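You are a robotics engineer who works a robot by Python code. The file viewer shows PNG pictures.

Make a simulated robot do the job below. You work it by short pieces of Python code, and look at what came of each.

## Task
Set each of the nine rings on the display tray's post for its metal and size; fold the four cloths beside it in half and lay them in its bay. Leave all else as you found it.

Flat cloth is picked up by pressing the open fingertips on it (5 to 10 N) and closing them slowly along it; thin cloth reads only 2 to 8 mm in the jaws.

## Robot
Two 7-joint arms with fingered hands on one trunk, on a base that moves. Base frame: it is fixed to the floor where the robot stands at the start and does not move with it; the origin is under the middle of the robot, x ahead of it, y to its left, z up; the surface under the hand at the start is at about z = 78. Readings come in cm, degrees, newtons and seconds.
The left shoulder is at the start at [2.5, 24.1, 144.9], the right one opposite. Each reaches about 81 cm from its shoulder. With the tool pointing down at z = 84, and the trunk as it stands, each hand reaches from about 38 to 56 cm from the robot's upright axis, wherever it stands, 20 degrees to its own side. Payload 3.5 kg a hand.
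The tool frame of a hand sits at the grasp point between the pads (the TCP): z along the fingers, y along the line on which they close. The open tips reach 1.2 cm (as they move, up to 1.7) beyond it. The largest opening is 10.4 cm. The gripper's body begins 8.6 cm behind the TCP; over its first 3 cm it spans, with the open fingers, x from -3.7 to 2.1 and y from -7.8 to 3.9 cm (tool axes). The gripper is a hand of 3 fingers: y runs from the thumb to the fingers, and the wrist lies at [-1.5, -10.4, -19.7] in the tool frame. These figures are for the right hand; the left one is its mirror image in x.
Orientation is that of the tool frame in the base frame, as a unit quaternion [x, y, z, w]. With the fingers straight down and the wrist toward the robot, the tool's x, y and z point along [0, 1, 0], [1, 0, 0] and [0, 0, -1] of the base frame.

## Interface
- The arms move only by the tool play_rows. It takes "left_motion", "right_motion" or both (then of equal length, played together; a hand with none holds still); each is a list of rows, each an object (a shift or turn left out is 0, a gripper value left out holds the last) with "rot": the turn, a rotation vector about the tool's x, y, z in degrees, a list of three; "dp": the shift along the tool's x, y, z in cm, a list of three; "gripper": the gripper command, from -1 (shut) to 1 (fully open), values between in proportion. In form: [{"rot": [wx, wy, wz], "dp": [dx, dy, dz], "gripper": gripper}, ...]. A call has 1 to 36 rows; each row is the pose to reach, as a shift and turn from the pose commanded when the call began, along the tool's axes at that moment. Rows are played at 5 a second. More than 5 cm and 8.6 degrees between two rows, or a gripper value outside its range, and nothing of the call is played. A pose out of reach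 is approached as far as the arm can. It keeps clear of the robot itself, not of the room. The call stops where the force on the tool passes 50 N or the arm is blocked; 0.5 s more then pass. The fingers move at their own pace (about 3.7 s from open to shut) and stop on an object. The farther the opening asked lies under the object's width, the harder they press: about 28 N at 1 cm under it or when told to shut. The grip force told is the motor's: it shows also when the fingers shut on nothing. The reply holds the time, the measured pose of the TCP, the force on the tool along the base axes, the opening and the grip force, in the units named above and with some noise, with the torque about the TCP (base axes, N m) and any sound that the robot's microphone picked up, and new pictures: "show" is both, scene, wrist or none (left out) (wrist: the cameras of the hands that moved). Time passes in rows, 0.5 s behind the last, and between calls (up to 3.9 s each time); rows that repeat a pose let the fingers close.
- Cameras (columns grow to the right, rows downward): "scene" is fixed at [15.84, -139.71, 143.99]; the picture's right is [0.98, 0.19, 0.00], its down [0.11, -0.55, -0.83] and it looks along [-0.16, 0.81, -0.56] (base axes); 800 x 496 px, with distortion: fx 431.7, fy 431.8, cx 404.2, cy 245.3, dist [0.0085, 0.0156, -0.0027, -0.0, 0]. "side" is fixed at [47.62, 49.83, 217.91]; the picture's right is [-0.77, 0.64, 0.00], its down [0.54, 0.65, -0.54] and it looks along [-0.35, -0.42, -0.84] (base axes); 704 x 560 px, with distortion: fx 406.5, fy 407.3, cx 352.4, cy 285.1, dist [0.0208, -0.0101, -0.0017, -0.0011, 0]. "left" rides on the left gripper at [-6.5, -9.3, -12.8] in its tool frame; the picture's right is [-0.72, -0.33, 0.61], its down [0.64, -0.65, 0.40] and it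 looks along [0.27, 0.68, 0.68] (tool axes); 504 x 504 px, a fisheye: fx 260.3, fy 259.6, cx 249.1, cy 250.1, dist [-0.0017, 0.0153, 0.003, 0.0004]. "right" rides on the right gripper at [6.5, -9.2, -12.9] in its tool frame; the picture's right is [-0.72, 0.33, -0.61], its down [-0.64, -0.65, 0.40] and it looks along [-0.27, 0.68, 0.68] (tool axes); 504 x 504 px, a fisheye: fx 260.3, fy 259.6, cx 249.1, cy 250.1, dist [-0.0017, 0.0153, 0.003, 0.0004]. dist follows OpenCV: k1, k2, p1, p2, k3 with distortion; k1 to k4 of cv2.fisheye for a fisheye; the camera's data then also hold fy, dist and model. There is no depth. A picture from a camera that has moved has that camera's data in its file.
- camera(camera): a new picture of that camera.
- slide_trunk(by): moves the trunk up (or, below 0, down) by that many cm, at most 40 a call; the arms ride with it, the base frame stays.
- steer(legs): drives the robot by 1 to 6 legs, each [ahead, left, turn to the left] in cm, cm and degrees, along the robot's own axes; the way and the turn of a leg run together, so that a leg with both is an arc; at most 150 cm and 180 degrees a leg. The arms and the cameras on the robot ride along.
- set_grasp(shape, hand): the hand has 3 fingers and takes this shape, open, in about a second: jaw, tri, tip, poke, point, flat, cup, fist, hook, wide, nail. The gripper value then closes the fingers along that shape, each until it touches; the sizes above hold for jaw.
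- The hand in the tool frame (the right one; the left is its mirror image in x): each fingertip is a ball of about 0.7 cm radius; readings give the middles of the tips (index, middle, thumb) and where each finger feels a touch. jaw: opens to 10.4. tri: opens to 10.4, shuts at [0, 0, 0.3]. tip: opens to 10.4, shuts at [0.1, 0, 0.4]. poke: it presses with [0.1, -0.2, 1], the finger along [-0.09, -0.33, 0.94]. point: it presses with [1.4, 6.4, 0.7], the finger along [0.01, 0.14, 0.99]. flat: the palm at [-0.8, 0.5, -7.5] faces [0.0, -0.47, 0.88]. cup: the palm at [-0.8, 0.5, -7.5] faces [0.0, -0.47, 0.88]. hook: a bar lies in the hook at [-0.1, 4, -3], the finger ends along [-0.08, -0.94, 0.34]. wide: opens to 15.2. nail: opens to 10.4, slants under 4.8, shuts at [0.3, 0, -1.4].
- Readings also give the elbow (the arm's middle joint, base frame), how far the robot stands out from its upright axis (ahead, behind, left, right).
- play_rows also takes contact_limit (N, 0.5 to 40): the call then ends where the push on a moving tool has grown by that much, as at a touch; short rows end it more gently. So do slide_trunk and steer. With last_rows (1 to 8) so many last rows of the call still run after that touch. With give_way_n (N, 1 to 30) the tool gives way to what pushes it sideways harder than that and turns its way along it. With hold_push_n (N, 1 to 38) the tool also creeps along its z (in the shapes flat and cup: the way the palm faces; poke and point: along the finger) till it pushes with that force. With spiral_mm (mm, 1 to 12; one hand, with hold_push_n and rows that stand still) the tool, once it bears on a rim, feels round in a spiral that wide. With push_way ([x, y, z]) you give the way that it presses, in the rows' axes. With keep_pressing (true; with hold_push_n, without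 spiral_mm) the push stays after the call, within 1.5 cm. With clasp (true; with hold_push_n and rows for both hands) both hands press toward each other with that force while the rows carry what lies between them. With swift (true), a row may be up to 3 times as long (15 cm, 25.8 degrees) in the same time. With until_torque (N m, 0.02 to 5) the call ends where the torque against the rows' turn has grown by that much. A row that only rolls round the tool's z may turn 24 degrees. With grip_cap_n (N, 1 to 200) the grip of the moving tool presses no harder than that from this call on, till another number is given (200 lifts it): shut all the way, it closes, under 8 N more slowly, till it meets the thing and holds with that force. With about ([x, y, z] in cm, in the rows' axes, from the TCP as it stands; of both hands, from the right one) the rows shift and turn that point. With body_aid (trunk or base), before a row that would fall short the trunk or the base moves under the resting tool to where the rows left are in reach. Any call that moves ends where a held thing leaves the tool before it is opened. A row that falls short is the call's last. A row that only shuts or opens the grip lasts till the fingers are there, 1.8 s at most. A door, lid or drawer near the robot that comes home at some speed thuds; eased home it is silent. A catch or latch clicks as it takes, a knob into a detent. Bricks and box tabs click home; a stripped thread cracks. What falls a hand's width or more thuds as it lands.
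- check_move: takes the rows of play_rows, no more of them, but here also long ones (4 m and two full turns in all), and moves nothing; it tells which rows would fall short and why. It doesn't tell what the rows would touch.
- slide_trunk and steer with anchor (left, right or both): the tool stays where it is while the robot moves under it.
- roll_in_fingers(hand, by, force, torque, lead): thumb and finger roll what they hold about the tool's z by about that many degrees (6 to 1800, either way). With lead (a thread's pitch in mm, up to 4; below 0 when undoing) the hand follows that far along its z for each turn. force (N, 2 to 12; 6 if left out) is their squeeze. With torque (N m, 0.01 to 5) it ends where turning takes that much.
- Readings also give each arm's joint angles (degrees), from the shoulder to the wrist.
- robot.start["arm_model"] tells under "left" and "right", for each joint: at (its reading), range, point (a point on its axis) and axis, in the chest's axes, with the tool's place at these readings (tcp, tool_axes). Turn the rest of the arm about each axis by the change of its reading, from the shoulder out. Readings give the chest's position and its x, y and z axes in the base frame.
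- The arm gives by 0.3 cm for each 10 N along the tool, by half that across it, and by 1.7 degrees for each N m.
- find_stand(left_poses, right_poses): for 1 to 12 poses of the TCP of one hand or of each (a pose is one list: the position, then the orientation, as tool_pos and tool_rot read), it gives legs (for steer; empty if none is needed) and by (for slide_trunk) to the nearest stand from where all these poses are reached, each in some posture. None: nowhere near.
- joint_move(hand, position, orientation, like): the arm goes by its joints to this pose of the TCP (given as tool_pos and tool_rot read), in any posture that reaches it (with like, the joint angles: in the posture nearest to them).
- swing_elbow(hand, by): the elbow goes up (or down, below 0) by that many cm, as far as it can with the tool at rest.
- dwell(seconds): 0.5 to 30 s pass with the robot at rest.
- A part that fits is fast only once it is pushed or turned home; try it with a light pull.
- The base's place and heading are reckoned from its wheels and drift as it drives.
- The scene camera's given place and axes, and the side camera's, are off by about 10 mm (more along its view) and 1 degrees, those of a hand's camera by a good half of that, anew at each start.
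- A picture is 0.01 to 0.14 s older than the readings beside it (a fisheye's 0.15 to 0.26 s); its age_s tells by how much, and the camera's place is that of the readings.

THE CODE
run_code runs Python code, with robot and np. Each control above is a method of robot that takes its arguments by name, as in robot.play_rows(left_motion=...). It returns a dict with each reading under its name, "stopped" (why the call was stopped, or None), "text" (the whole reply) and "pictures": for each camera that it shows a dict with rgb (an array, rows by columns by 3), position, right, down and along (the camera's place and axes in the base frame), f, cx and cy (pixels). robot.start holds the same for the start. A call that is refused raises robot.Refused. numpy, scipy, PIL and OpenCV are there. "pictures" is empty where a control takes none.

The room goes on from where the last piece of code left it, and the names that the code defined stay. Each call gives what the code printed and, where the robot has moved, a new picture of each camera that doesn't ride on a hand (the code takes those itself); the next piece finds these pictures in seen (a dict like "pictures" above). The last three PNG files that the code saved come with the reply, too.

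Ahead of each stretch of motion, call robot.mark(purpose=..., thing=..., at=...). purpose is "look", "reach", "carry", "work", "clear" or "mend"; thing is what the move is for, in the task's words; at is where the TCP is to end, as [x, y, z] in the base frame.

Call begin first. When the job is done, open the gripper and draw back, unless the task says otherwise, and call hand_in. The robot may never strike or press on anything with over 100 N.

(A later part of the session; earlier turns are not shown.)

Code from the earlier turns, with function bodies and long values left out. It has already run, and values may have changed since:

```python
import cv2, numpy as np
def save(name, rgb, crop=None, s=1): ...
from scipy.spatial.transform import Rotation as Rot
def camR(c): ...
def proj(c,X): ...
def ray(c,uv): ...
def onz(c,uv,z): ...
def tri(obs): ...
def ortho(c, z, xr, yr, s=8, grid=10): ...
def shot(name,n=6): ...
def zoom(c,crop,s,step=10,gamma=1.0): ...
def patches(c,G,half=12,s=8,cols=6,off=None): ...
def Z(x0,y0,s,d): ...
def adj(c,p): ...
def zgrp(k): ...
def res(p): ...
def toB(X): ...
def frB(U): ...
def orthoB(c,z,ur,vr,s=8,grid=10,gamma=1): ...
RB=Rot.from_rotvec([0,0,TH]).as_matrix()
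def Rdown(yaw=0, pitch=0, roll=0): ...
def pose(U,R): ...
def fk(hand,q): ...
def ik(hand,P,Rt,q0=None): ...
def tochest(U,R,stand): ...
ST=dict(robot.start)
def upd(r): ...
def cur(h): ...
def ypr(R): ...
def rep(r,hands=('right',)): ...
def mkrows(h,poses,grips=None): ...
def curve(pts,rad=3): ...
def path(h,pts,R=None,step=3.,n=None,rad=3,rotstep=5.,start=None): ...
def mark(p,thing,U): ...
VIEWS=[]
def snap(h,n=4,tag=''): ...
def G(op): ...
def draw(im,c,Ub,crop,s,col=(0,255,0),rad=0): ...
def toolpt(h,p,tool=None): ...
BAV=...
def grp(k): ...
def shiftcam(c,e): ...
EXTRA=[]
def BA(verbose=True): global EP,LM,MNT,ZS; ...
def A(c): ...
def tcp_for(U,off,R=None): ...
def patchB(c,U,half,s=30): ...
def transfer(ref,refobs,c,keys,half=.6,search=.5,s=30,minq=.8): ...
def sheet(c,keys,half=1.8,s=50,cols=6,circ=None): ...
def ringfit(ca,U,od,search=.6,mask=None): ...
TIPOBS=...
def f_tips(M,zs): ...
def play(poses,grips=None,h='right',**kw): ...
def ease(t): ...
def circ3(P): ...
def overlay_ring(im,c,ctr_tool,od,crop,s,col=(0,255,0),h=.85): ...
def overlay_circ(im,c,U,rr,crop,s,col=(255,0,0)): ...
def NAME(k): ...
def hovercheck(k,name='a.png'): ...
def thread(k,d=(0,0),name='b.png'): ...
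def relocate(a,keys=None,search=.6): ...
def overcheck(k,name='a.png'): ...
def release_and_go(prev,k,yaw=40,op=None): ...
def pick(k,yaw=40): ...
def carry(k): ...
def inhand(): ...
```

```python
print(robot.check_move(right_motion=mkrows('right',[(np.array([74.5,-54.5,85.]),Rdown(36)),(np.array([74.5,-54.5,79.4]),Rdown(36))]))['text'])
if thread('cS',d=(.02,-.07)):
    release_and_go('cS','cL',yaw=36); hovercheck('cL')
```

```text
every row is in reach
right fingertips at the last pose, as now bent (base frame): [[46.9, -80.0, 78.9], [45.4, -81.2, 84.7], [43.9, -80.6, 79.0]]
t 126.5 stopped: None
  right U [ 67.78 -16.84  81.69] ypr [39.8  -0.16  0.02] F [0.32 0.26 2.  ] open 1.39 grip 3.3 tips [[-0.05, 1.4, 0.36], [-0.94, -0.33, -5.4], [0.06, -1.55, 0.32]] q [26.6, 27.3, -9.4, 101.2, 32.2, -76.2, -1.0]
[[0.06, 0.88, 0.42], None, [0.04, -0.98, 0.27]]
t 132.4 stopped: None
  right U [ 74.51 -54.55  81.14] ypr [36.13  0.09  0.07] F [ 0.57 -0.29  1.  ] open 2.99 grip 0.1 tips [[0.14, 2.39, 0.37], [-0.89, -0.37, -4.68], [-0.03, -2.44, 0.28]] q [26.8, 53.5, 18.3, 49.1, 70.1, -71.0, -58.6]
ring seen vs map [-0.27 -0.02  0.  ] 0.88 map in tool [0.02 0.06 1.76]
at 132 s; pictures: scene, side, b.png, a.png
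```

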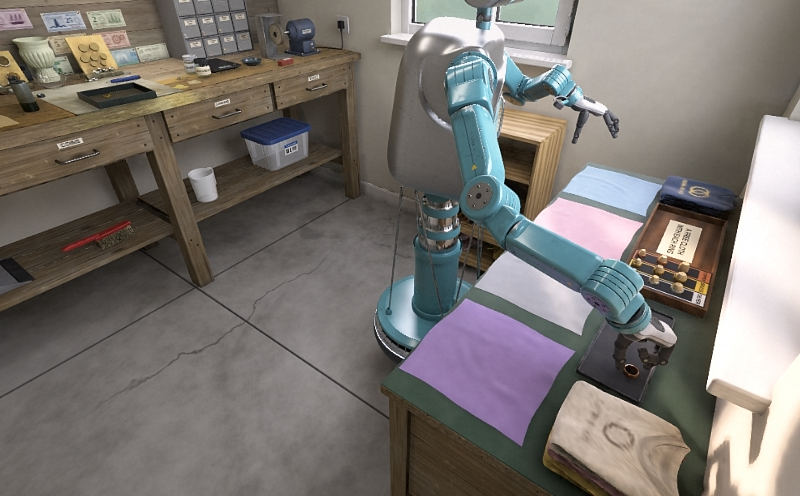

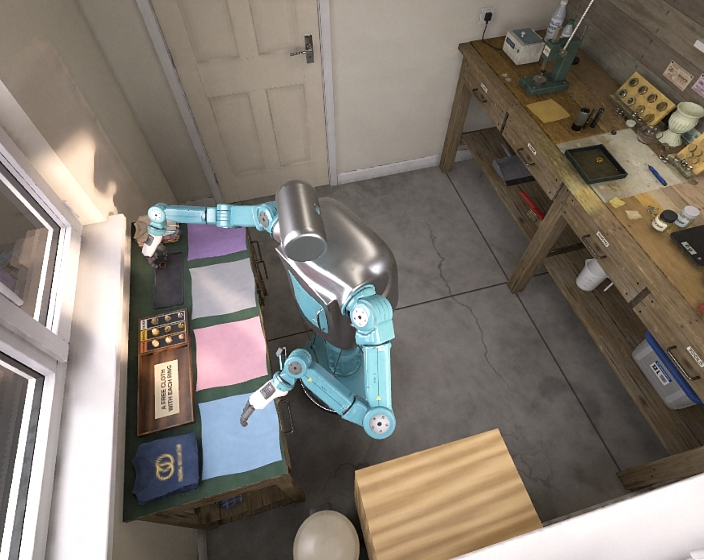

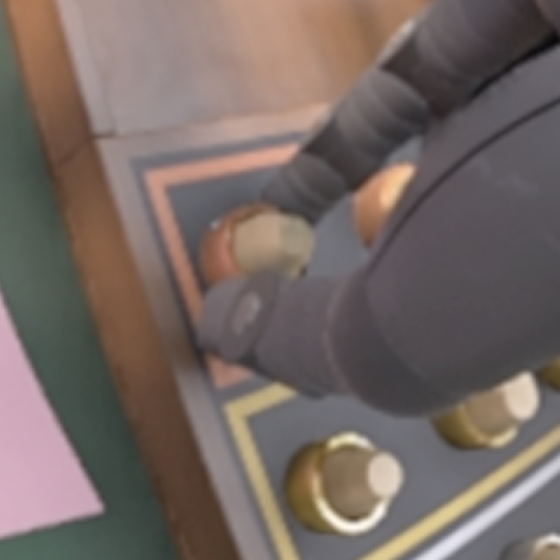

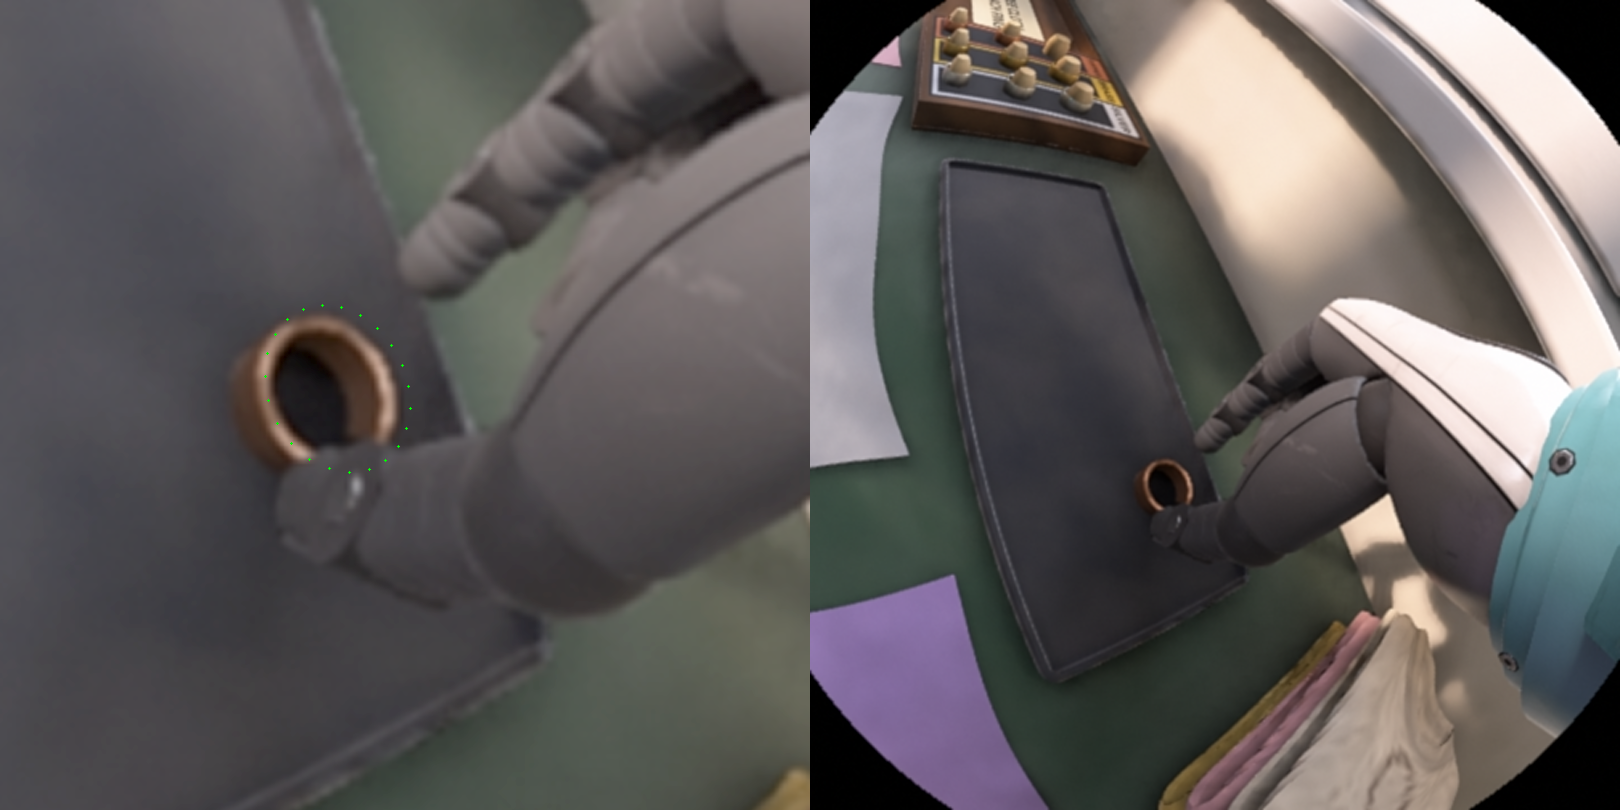

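```python
c=[v for v in VIEWS if v['tag']=='hover cS'][0]; C,q=ringfit(A(c),LM['r_cL'],2.8,search=.4); print(C-LM['r_cL'],q)
LM['r_cL'][:2]+= .7*(C-LM['r_cL'])[:2]+.3*np.array([-.27,-.02]); print(LM['r_cL'])
if pick('cL',yaw=36): carry('cL')
```

```text
[-0.02  0.05  0.  ] 1.2689830456556452
[ 74.45 -54.47  79.38]
t 134.4 stopped: stopped in row 6 (right hand): the force on the tool changed by as much as was asked; the commanded pose now lies on the row's line, as far along as the tool got
  right U [ 74.44 -54.52  79.63] ypr [36.13  0.09  0.07] F [0.32 1.24 1.8 ] open 3.59 grip 0.0 tips [[-0.03, 2.26, 0.37], [-0.78, -0.33, -4.71], [0.03, -2.43, 0.22]] q [27.5, 52.5, 17.8, 46.6, 69.9, -69.5, -60.9]
None
t 136.1 stopped: None
  right U [ 74.45 -54.51  79.65] ypr [36.13  0.09  0.07] F [0.79 1.67 1.9 ] open 2.12 grip 5.2 tips [[-0.04, 1.84, 0.43], [-0.8, -0.43, -5.41], [-0.06, -1.85, 0.29]] q [27.5, 52.5, 17.8, 46.6, 69.9, -69.5, -60.8]
[[0.1, 1.25, 0.39], None, [0.04, -1.38, 0.32]]
t 140.9 stopped: None
  right U [ 77.04 -16.84  84.14] ypr [39.8  -0.04 -0.32] F [ 0.21 -0.23  1.2 ] open 2.23 grip 4.4 tips [[-0.04, 1.84, 0.43], [-0.86, -0.29, -5.72], [0.09, -1.87, 0.25]] q [44.9, 27.0, -13.1, 77.0, 37.2, -72.1, -10.0]
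[[0.08, 1.28, 0.38], None, [-0.01, -1.32, 0.36]]
at 141 s; pictures: scene, side, a.png
```

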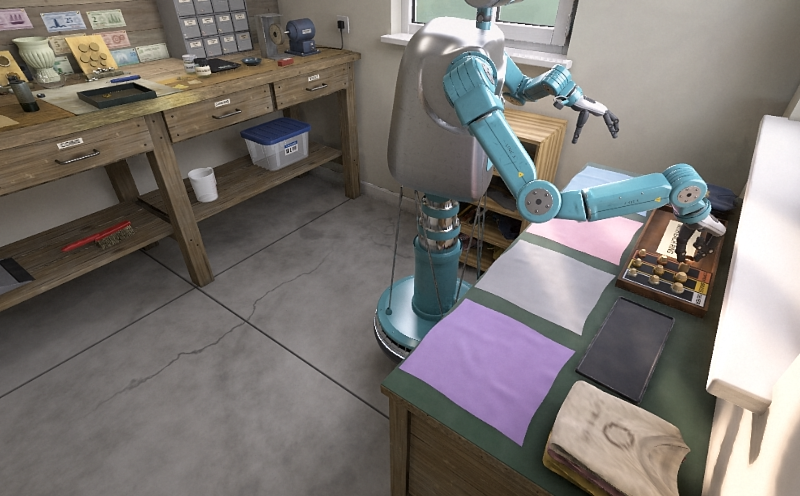

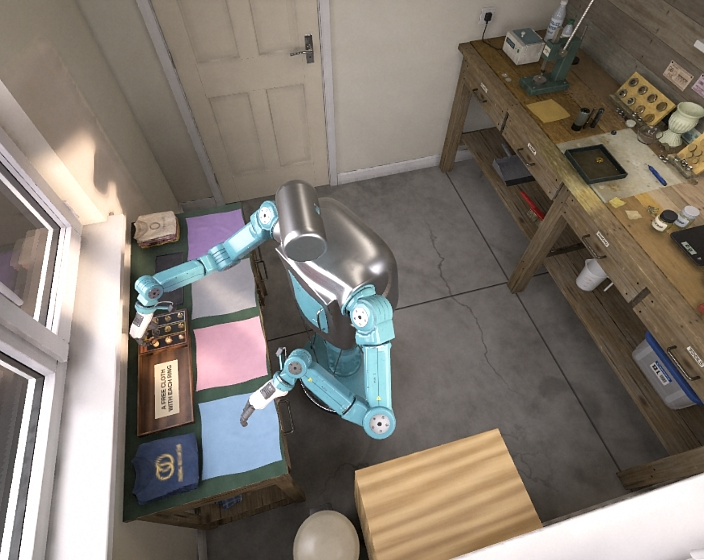

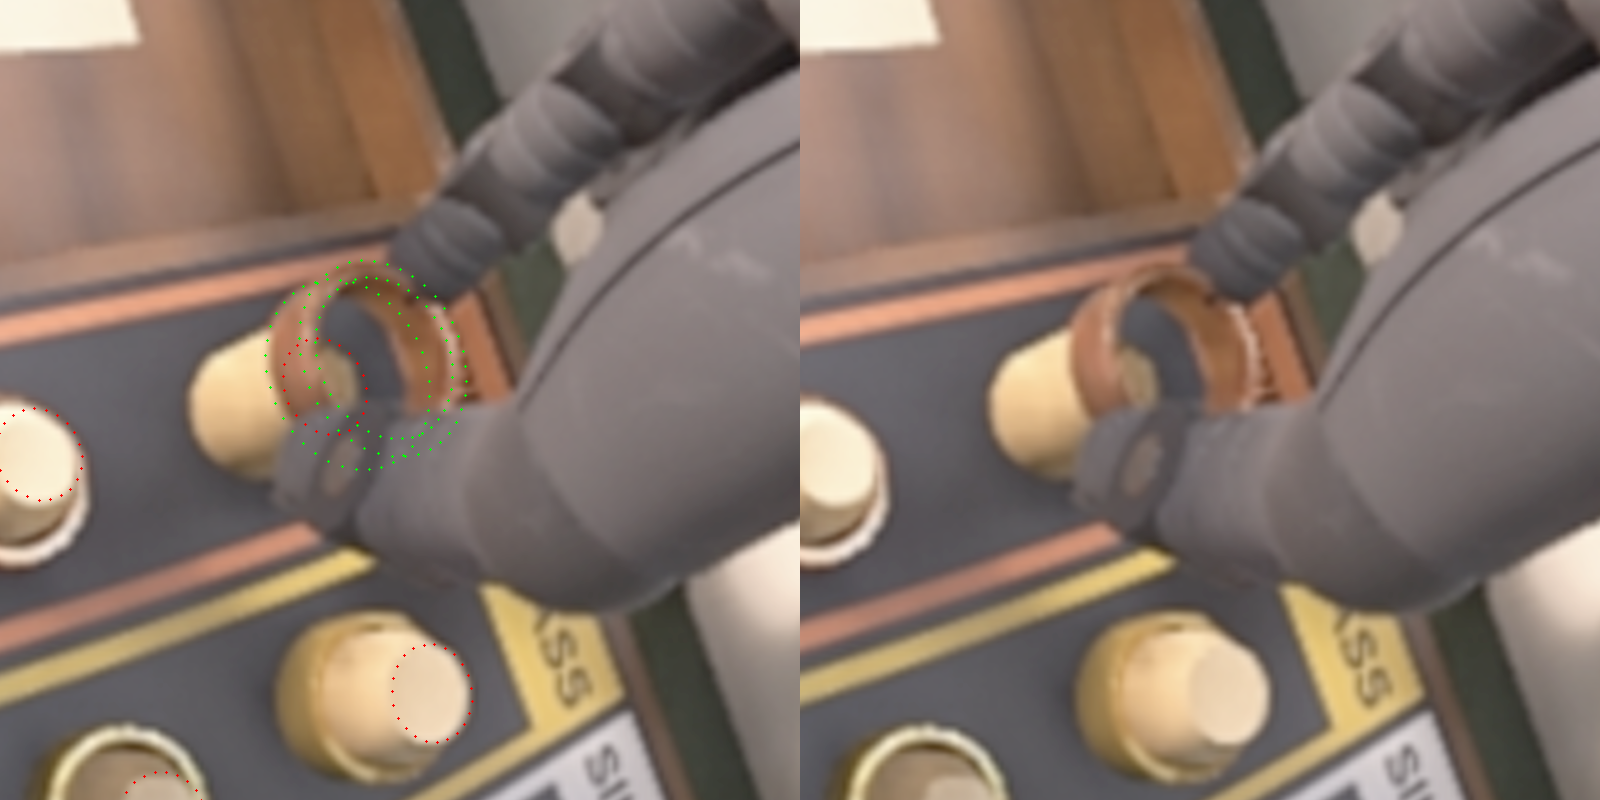

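```python
print(thread('cL',d=(.03,0)))
for k in LM:
    if k[:2] in('pk','gr','pu','bl','ca','T_'): print(k,LM[k])
sc=shot('scene',6); sc['name']='scene'; sd=shot('side',6); sd['name']='side'
print('shelf corner',[(toB(X),e) for X,e in [tri([(A(sc),(566,122)),(A(sd),(355,469))])]])
c=[v for v in VIEWS if v['tag']=='over cM'][0]
save('a.png',np.vstack([orthoB(A(c),80.4,(63,86),(-20,20),25,grid=2,gamma=.7),orthoB(A(VIEWS[3]),80.4,(63,86),(-20,20),25,grid=2,gamma=.7)]))
save('c.png',orthoB(A(sd),78.25,(34,70),(-85,40),11,grid=5))
CH_P=np.array([5.33,-.1,117.9]); CH_R=Rot.from_rotvec([0,np.radians(8.6),0]).as_matrix()
def ikb(h,U,R,u0,v0,hd=0,q0=None,dz=0):
    Rc=RB@Rot.from_rotvec([0,0,np.radians(hd)]).as_matrix()
    Pp=CH_R.T@(Rc.T@(frB(U)-frB([u0,v0,0]))-CH_P-[0,0,dz]); q,e=ik(h,Pp,CH_R.T@Rc.T@R,q0 if q0 is not None else [20,20,-15,95,15,-80,10])
    el=toB(Rc@(CH_R@fk(h,q)[2][3]+CH_P+[0,0,dz]))+[u0,v0,0]
    return q.round(0),round(e,2),el.round(0)
for u0,v0 in ((10.5,-1),):
    for U,p in (((52,-18.7,79.3),0),((52,-18.7,92),0),((52,-18.7,92),12),((62,-9.8,91),5),((78.5,-9.8,80),0),((52,11,79.3),0),((52,11,92),12)):
        print('R',U,p,ikb('right',U,Rdown(0,p),u0,v0))
    for U,p in (((52,2.5,79.3),0),((52,2.5,92),12),((78.5,11.4,80),0),((52,32.2,79.3),0)):
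        print('L',U,p,ikb('left',U,Rdown(0,p),u0,v0))
```

```text
t 142.6 stopped: None
  right U [ 76.96 -16.9   81.73] ypr [39.8   0.02  0.16] F [0.52 0.78 1.2 ] open 2.23 grip 4.9 tips [[-0.04, 1.84, 0.43], [-0.86, -0.29, -5.72], [0.09, -1.87, 0.25]] q [43.4, 26.3, -13.1, 74.3, 37.5, -68.5, -11.6]
[[0.07, 1.31, 0.43], None, [-0.04, -1.26, 0.29]]
True
T_FL [83.33 15.83 80.33]
T_FR [ 83.47 -29.47  80.33]
T_NL [65.62 15.33 80.33]
T_NR [ 65.48 -29.48  80.33]
bl_FL [64.42 33.66 78.28]
bl_FR [64.07  8.66 78.28]
bl_NL [39.33 34.19 78.28]
bl_NR [39.03  9.3  78.28]
card_FL [78.36 10.59 78.64]
card_FR [78.37 -9.47 78.64]
card_NL [70.34 10.46 78.64]
card_NR [70.31 -9.56 78.64]
gr_FL [ 64.55 -25.41  78.28]
gr_FR [ 64.37 -50.41  78.28]
gr_NL [ 39.5  -24.85  78.28]
gr_NR [ 39.35 -49.95  78.28]
pk_FL [64.62  4.1  78.28]
pk_FR [ 64.13 -20.83  78.28]
pk_NL [39.46  4.67 78.28]
pk_NR [ 39.09 -20.23  78.28]
pu_FL [ 64.65 -54.94  78.28]
pu_FR [ 64.28 -79.87  78.28]
pu_NL [ 39.83 -54.34  78.28]
pu_NR [ 39.11 -79.22  78.28]
shelf corner [(array([21.44, 45.57, 87.98]), [array([-9.8, -2.1]), array([-11.1,   6.8])])]
R (52, -18.7, 79.3) 0 (array([  4.,  14., -19., 128.,  -3., -85.,  23.]), np.float64(0.0), array([ 18., -31.,  88.]))
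R (52, -18.7, 92) 0 (array([  26.,   18.,  -22.,  141.,    9., -115.,   31.]), np.float64(0.0), array([ 29., -33.,  91.]))
R (52, -18.7, 92) 12 (array([  16.,   16.,  -22.,  144.,   -4., -101.,   26.]), np.float64(1.24), array([ 24., -32.,  89.]))
R (62, -9.8, 91) 5 (array([  34.,   -0.,  -28.,  116.,   -8., -101.,   26.]), np.float64(0.0), array([ 33., -24.,  91.]))
R (78.5, -9.8, 80) 0 (array([ 57.,  -6., -23.,  49.,  -1., -62.,  24.]), np.float64(0.0), array([ 42., -21., 100.]))
R (52, 11, 79.3) 0 (array([ 22., -21., -52.,  87., -31., -88.,  49.]), np.float64(0.0), array([ 26., -12.,  91.]))
R (52, 11, 92) 12 (array([  28.,  -23.,  -59.,  102.,  -38., -102.,   44.]), np.float64(0.0), array([ 28., -11.,  93.]))
L (52, 2.5, 79.3) 0 (array([ 12.,  -2., -39., 116., -22., -90.,  33.]), np.float64(0.0), array([22., 20., 88.]))
L (52, 2.5, 92) 12 (array([  19.,   -4.,  -45.,  132.,  -30., -104.,   29.]), np.float64(0.0), array([25., 19., 89.]))
L (78.5, 11.4, 80) 0 (array([ 55.,  -2., -21.,  54.,   2., -63.,  21.]), np.float64(0.0), array([41., 21., 99.]))
L (52, 32.2, 79.3) 0 (array([ -3.,  26.,   8., 125.,  24., -76.,   9.]), np.float64(0.0), array([15., 37., 91.]))
at 143 s; pictures: scene, side, b.png, a.png, c.png
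```

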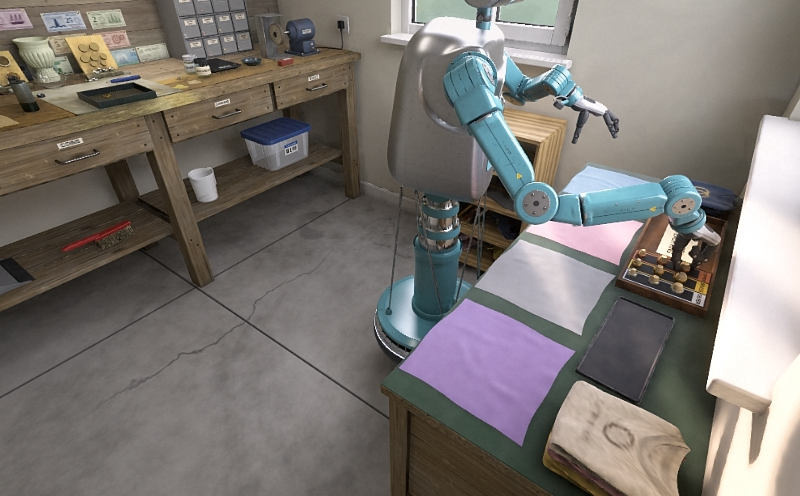

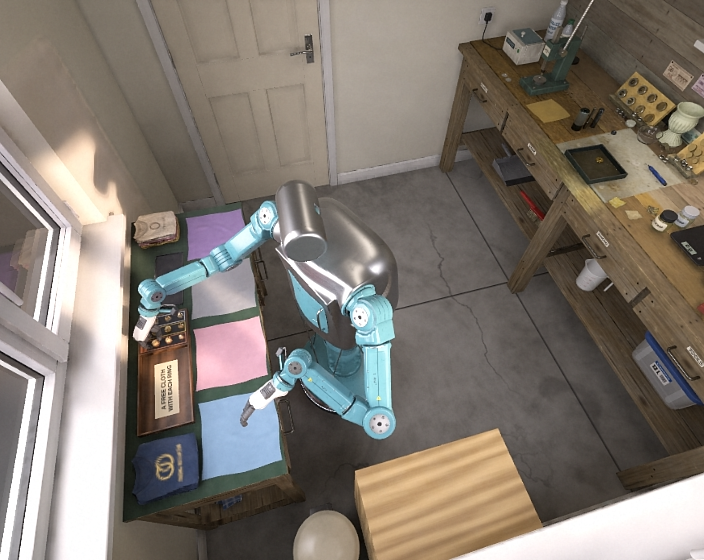

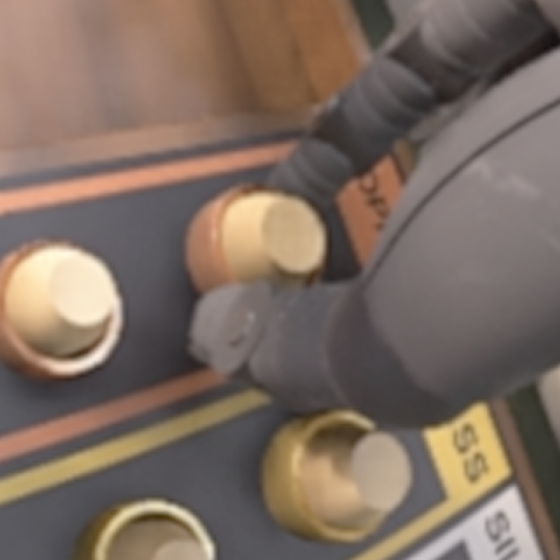

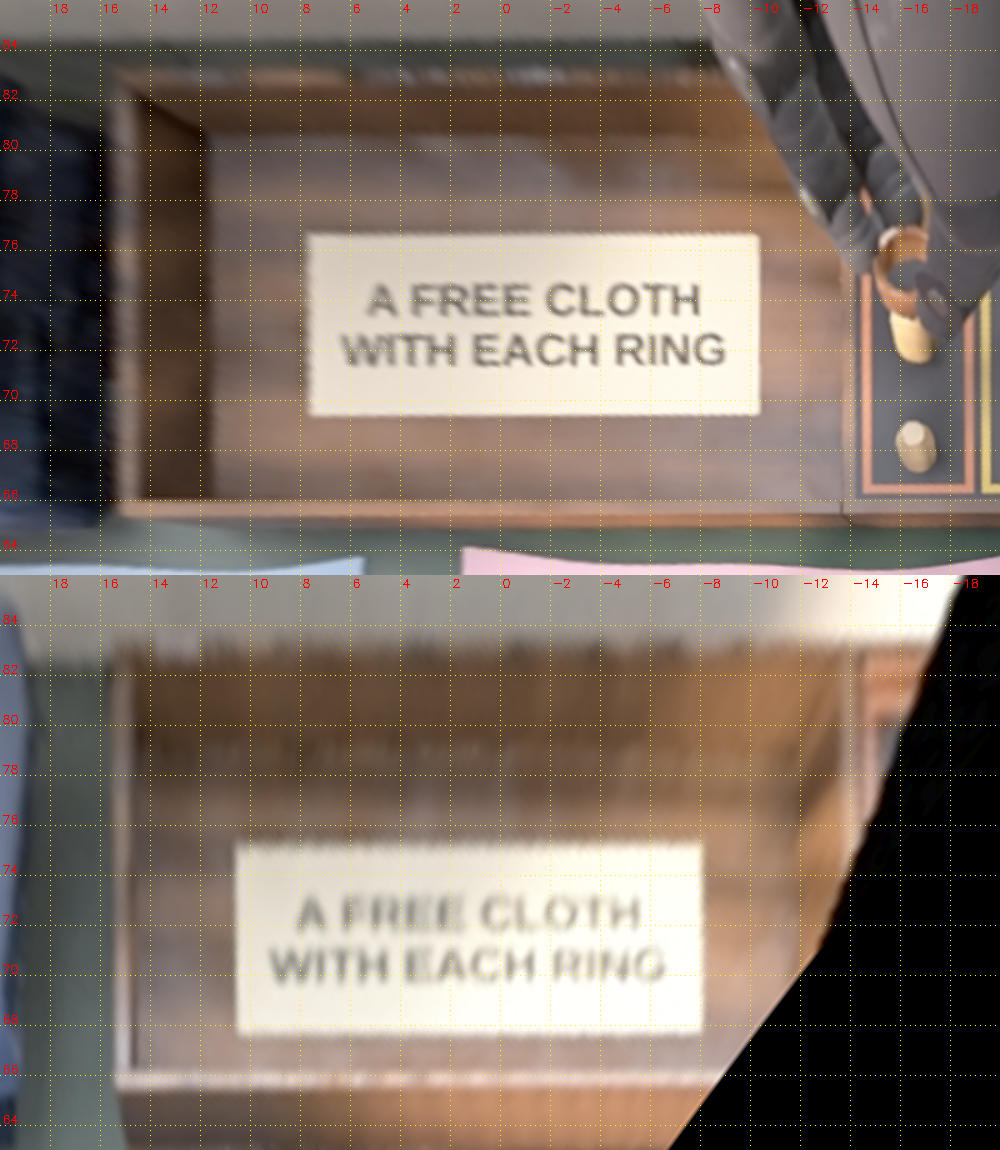

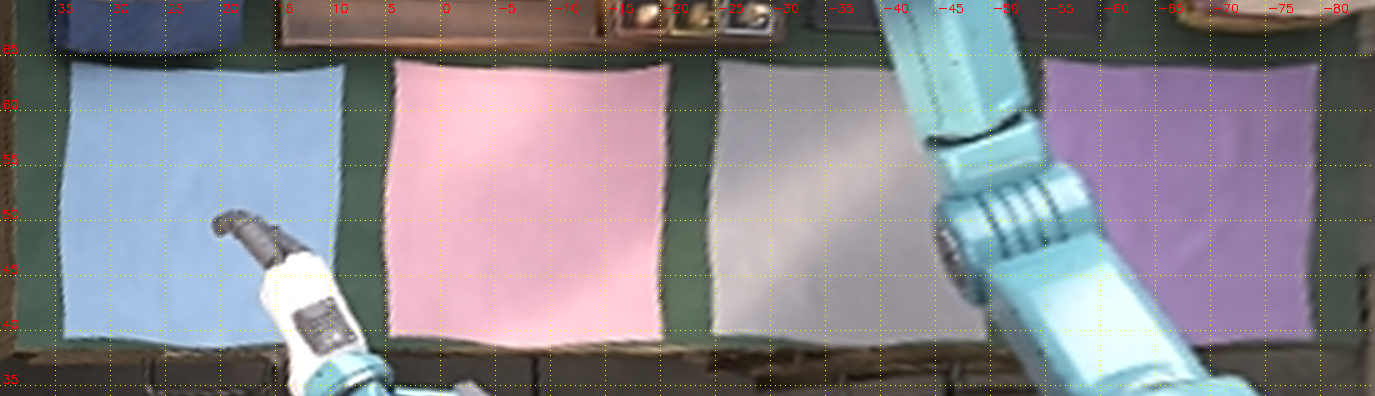

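```python
def play2(pl,pr,gl=None,gr=None,**kw):
    return upd(robot.play_rows(left_motion=mkrows('left',pl,gl),right_motion=mkrows('right',pr,gr),**kw))
def base():
    x,y,h=ST['robot x, y, heading']; U=toB([x,y,0]); return np.array([U[0],U[1],h+24.2])
def leg_to(u,v,hd=0):
    # one arc leg that ends at bench place (u,v) with heading hd
    b=base(); dth=np.radians(hd-b[2]); c,s=np.cos(np.radians(b[2])),np.sin(np.radians(b[2]))
    d=np.array([[c,s],[-s,c]])@(np.array([u,v])-b[:2])
    if abs(dth)>1e-3:
        M=np.array([[np.sin(dth),-(1-np.cos(dth))],[1-np.cos(dth),np.sin(dth)]])/dth; d=np.linalg.solve(M,d)
    return [float(d[0]),float(d[1]),float(np.degrees(dth))]
b=base(); Rh=Rot.from_rotvec([0,0,np.radians(b[2])]).as_matrix()
UR=np.r_[b[:2],0]+Rh@[42,-18.3,86]; UL=np.r_[b[:2],0]+Rh@[42.4,2.4,86]; print(b,UR,UL,leg_to(9.5,.5))
U,_=cur('right')
mark('clear',NAME('cL'),[U[0],U[1],85])
r=upd(robot.play_rows(right_motion=[dict(gripper=G(3.15))]))
pr_=path('right',[[U[0],U[1],85.3],UR],Rdown(b[2]),n=15,rad=2.5); pl_=path('left',[UL],Rdown(b[2]),n=15)
chk=robot.check_move(left_motion=mkrows('left',pl_),right_motion=mkrows('right',pr_))['text']; print(chk)
if chk.startswith('every'):
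    mark('reach','pink cloth',UR)
    r=play2(pl_,pr_,[G(4.5)]*15,None); rep(r,('left','right'))
    r=upd(robot.set_grasp(shape='jaw',hand='right'))
    a=snap('right',tag='rings done'); l=snap('left',tag='ready0')
    save('a.png',np.hstack([l['rgb'],a['rgb']]),s=1.7)
```

```text
[  7.   -13.32  24.1 ] [ 52.81 -12.88  86.  ] [44.72  6.18 86.  ] [5.373908066733692, 13.09192924453602, -24.099999999999998]
every row is in reach
left fingertips at the last pose, as now bent (base frame): [[49.1, -13.3, 85.7], [49.2, -11.6, 85.6], [37.4, -12.7, 85.8]]
right fingertips at the last pose, as now bent (base frame): [[45.1, -33.5, 85.5], [42.4, -34.4, 90.7], [40.5, -33.5, 85.6]]
t 148.3 stopped: None
  left U [44.68  6.19 86.  ] ypr [24.04  0.08 -0.24] F [0.08 0.8  0.  ] open 4.4 grip 0.1 tips [[-0.61, 2.9, 0.42], [1.2, 3.0, 0.45], [0.09, -2.96, 0.29]] q [44.4, 13.9, -62.6, 120.6, 5.5, -107.4, 65.0]
  right U [ 52.8  -13.    85.96] ypr [24.36  0.32 -0.  ] F [ 0.53 -0.2   1.1 ] open 3.11 grip 0.0 tips [[0.0, 2.25, 0.4], [-0.91, -0.4, -4.69], [-0.05, -2.32, 0.41]] q [15.0, 20.3, -21.6, 135.9, 5.3, -99.7, 29.5]
at 150 s; pictures: scene, side, a.png
```

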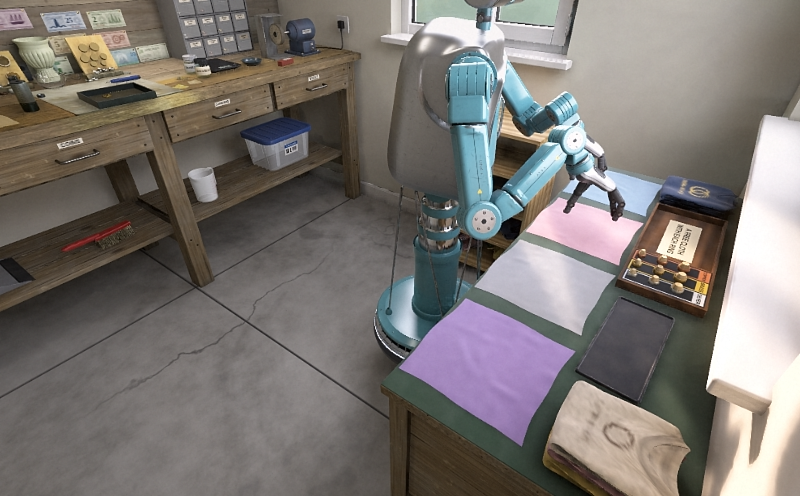

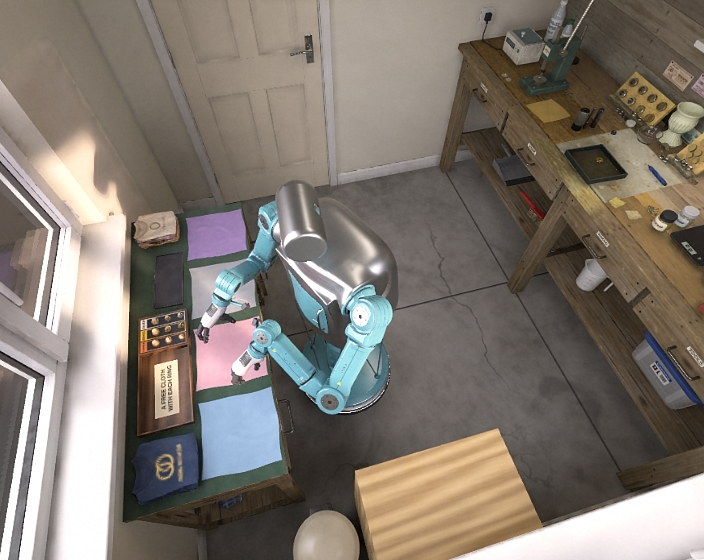

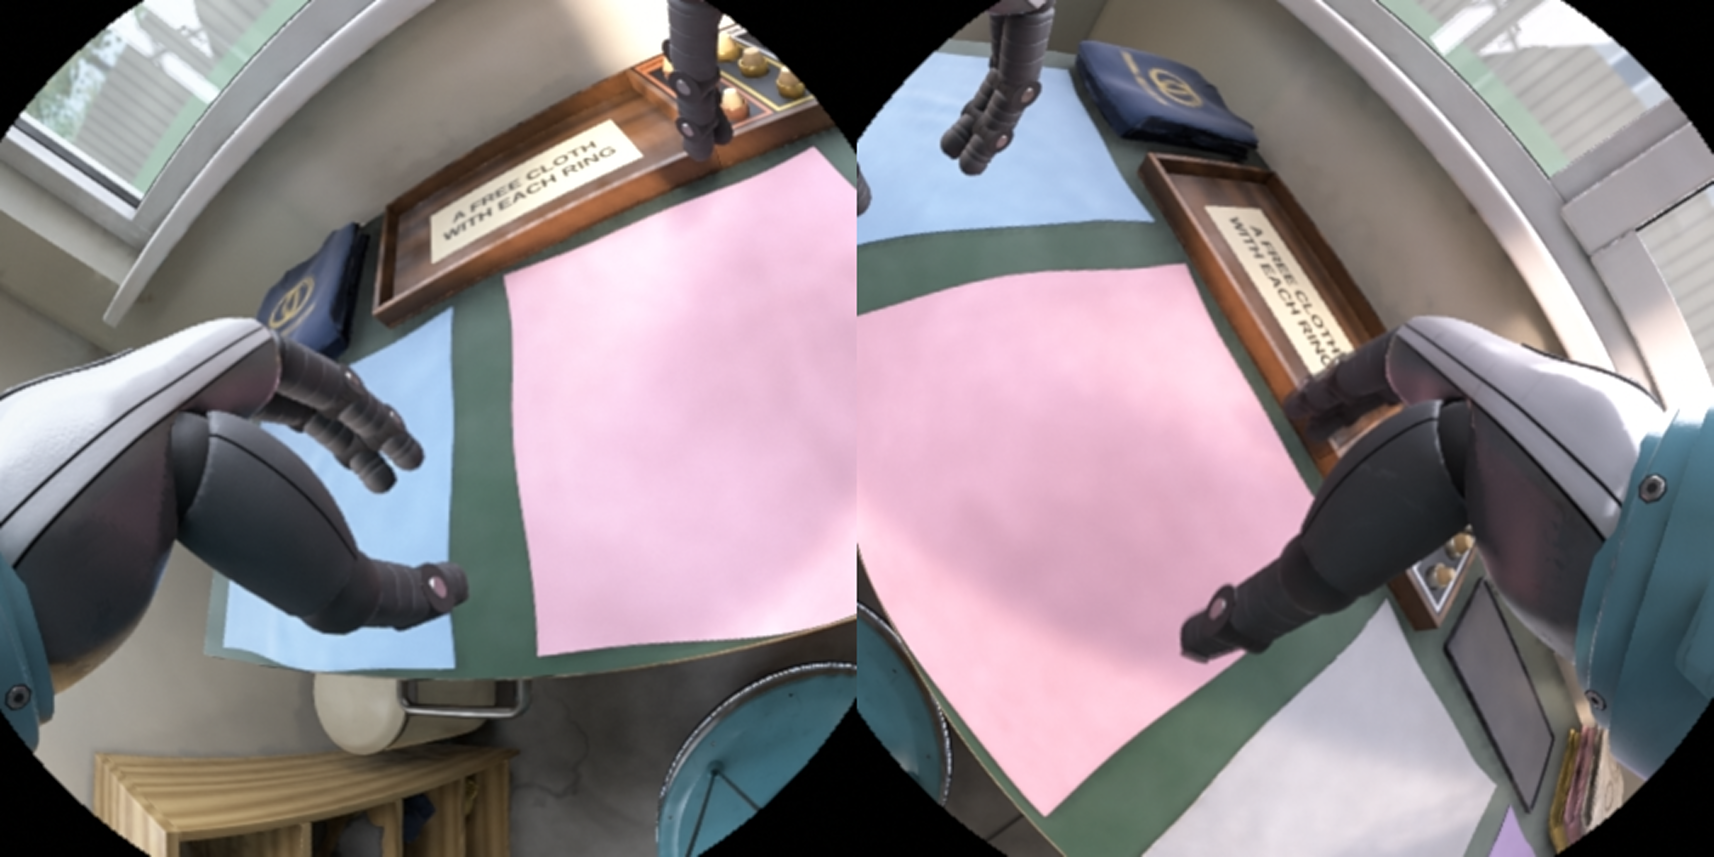

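```python
sc=shot('scene',8); sc['name']='scene'; sd=shot('side',8); sd['name']='side'
save('a.png',np.hstack([zoom(sc,(615,235,715,315),8,gamma=.75),zoom(sd,(135,305,195,365),640/60,gamma=.8)]))
l=VIEWS[-1]
G_={k:frB(LM[k]) for k in ['bl_FR','bl_NR','bl_NL','pk_FL','pk_NL','pk_FR','card_FL','card_NL','card_FR','card_NR','T_NL']}
im,cen=patches(A(l),G_); save('b.png',im); print(cen)
crop=(190,240,300,375); im=zoom(l,crop,7,gamma=.6); draw(im,A(l),toolpt('left',ST['left_fingertips']),crop[:2],7,(255,0,0),.7); save('c.png',im)
```

```text
{'bl_FR': array([266.22, 179.42]), 'bl_NR': array([268.13, 391.03]), 'bl_NL': array([132.16, 379.27]), 'pk_FL': array([295.81, 161.44]), 'pk_NL': array([315.93, 383.82]), 'pk_FR': array([478.54,  85.44]), 'card_FL': array([252.08, 126.85]), 'card_NL': array([253.16, 154.64]), 'card_FR': array([357.79,  69.43]), 'card_NR': array([377.54,  91.29]), 'T_NL': array([218.85, 184.35])}
at 155 s; pictures: a.png, b.png, c.png
```

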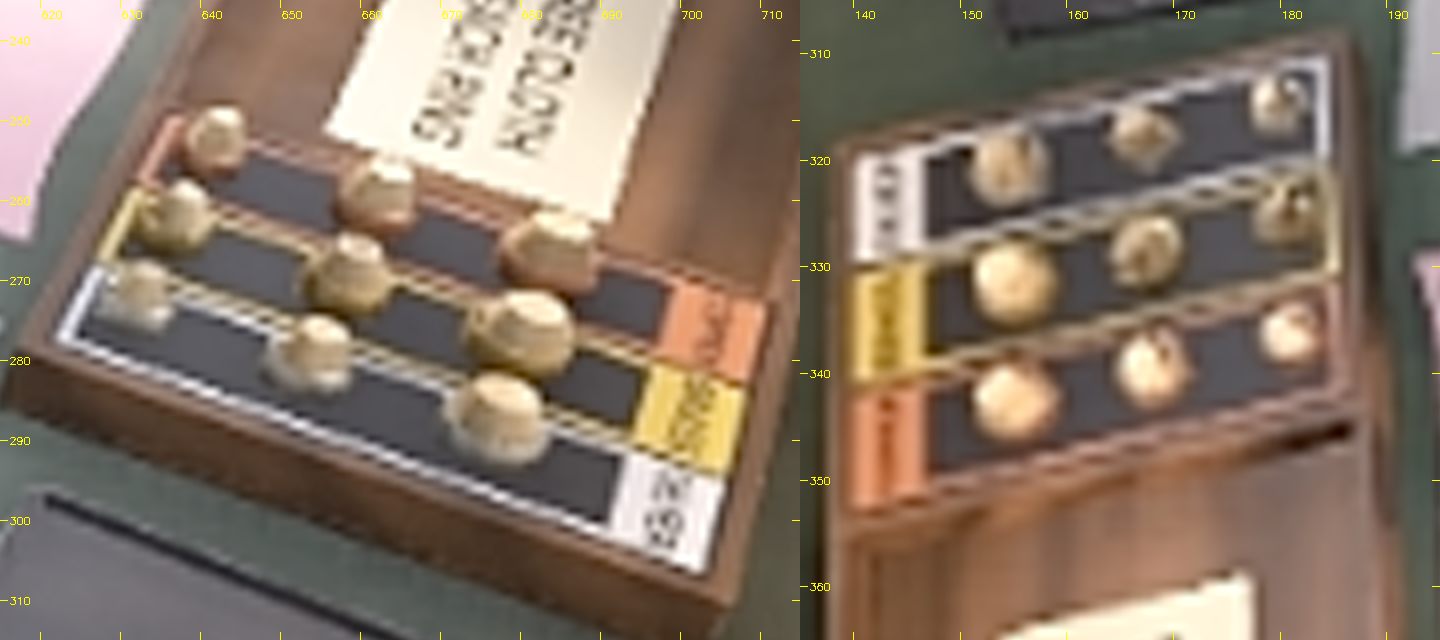

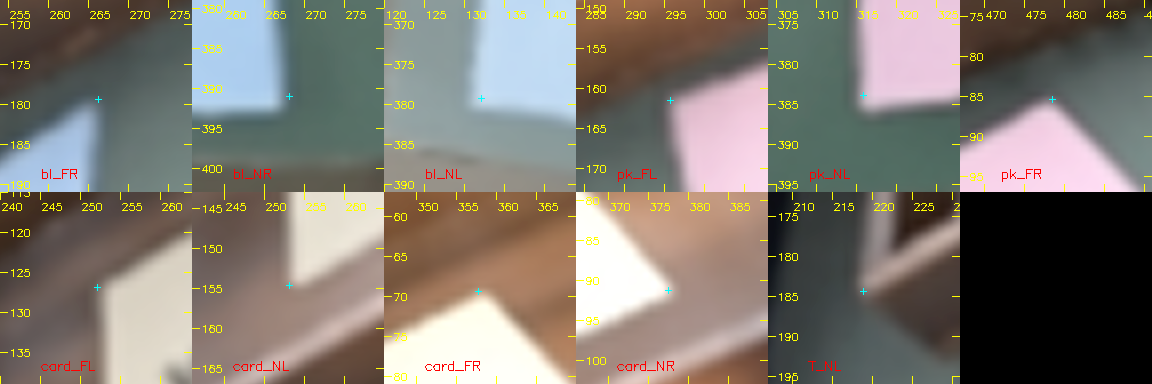

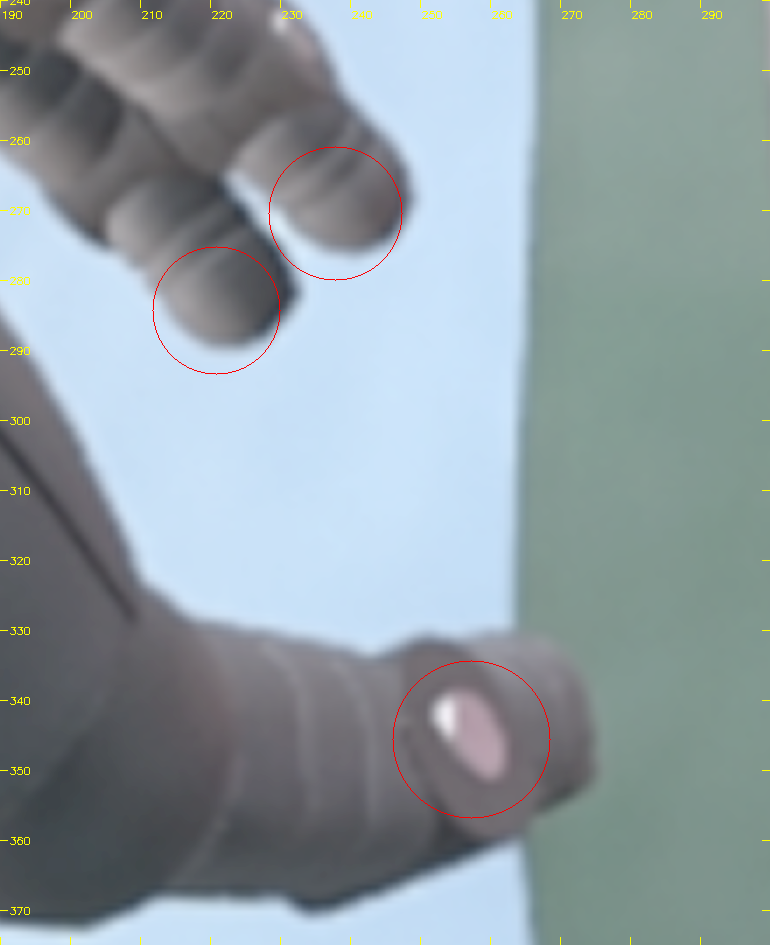

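```python
vL=dict(bl_FR=(265.9,179.9),bl_NR=(267.3,393.0),bl_NL=(130.9,380.4),pk_FL=(295.7,161.5),pk_NL=(315.7,385.9),pk_FR=(478.4,85.5),card_FL=(252.5,126.5),card_NL=(253.6,155.0),card_FR=(358.1,69.3),card_NR=(378.0,91.4),T_NL=(219.0,184.4))
BAV.append((l,'left',1,vL,.4))
TIPOBS+= [(l,0,(239.3,267)),(l,1,(222.7,280.6)),(l,2,(262.8,341.8))]
EXTRA.append(lambda M,zs:(zs[0]-78.22)/.08)
BA(False)
for k in LM:
    if k[:2] in('pk','bl','ca','T_'): print(k,LM[k])
mark('reach','pink cloth',[51.5,-17.8,86])
r=upd(robot.steer(legs=[leg_to(9.5,.5)])); rep(r,('left','right')); print(base(),ST['chest position'])
a=snap('right',tag='pink stand'); l=snap('left',tag='pink stand'); save('a.png',np.hstack([l['rgb'],a['rgb']]),s=1.7)
```

```text
cost 66.0 n 548 z [78.24 78.62 80.3  79.36 80.51 82.46] +- [0.07 0.08 0.09 0.08 0.1  0.08] epoch [ 0.03 -0.28 -0.23]
right [ 0.36  0.21 -0.59 -0.08 -0.09  0.66] +- [0.07 0.06 0.09 0.13 0.13 0.12]
left [ 0.64 -0.15  0.29  0.51  0.02  0.51] +- [0.09 0.08 0.12 0.18 0.14 0.1 ]
scene [-1.14 -0.15 -1.21  1.25  0.72  1.  ] +- [0.35 0.31 0.41 0.19 0.19 0.19]
side [-0.59 -0.61 -0.58 -0.38  0.22  0.25] +- [0.7  0.68 0.57 0.23 0.26 0.21]
0 scene rms 0.27 [-0.   -0.   -0.    0.01  0.    0.01] []
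1 side rms 0.25 [-0. -0. -0. -0.  0.  0.] []
2 right rms 0.45 [ 0.01 -0.01 -0.01  0.01 -0.04  0.01] [('T_NR', array([-1.27, -0.06]))]
3 left rms 0.26 [-0.01 -0.   -0.01  0.    0.02 -0.  ] []
4 right rms 0.45 [-0.02 -0.02 -0.05 -0.09  0.06  0.01] []
5 right rms 0.14 [ 0.01  0.01  0.03  0.03 -0.01  0.01] []
6 left rms 0.28 [ 0.01  0.01  0.    0.04 -0.02 -0.  ] []
7 right rms 0.09 [-0.02  0.    0.02 -0.    0.01 -0.02] []
8 left rms 0.17 [ 0.01 -0.02  0.01 -0.04 -0.01  0.03] []
T_FL [83.3  16.11 80.3 ]
T_FR [ 83.5  -29.39  80.3 ]
T_NL [65.51 15.54 80.3 ]
T_NR [ 65.43 -29.42  80.3 ]
bl_FL [64.32 33.89 78.24]
bl_FR [63.94  8.91 78.24]
bl_NL [39.09 34.44 78.24]
bl_NR [38.77  9.57 78.24]
card_FL [78.33 10.76 78.62]
card_FR [78.35 -9.33 78.62]
card_NL [70.21 10.65 78.62]
card_NR [70.25 -9.42 78.62]
pk_FL [64.52  4.32 78.24]
pk_FR [ 64.08 -20.71  78.24]
pk_NL [39.19  4.91 78.24]
pk_NR [ 38.91 -20.15  78.24]
t 156.6 stopped: None
  left U [52.06  2.63 86.01] ypr [-0.45  0.13 -0.22] F [-0.2   0.68 -0.6 ] open 4.4 grip 0.0 tips [[-0.61, 2.9, 0.42], [1.2, 3.0, 0.45], [0.09, -2.96, 0.29]] q [44.4, 13.9, -62.6, 120.6, 5.5, -107.4, 65.0]
  right U [ 51.49 -18.16  85.94] ypr [0.12 0.16 0.03] F [0.37 0.39 0.9 ] open 9.59 grip 0.1 tips [[0.59, 5.9, 0.33], [-1.09, 5.87, 0.32], [0.0, -5.92, 0.18]] q [15.0, 20.3, -21.6, 135.9, 5.3, -99.7, 29.5]
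[ 9.74  0.54 -0.3 ] [13.85, -5.89, 117.84]
at 158 s; pictures: scene, side, a.png
```

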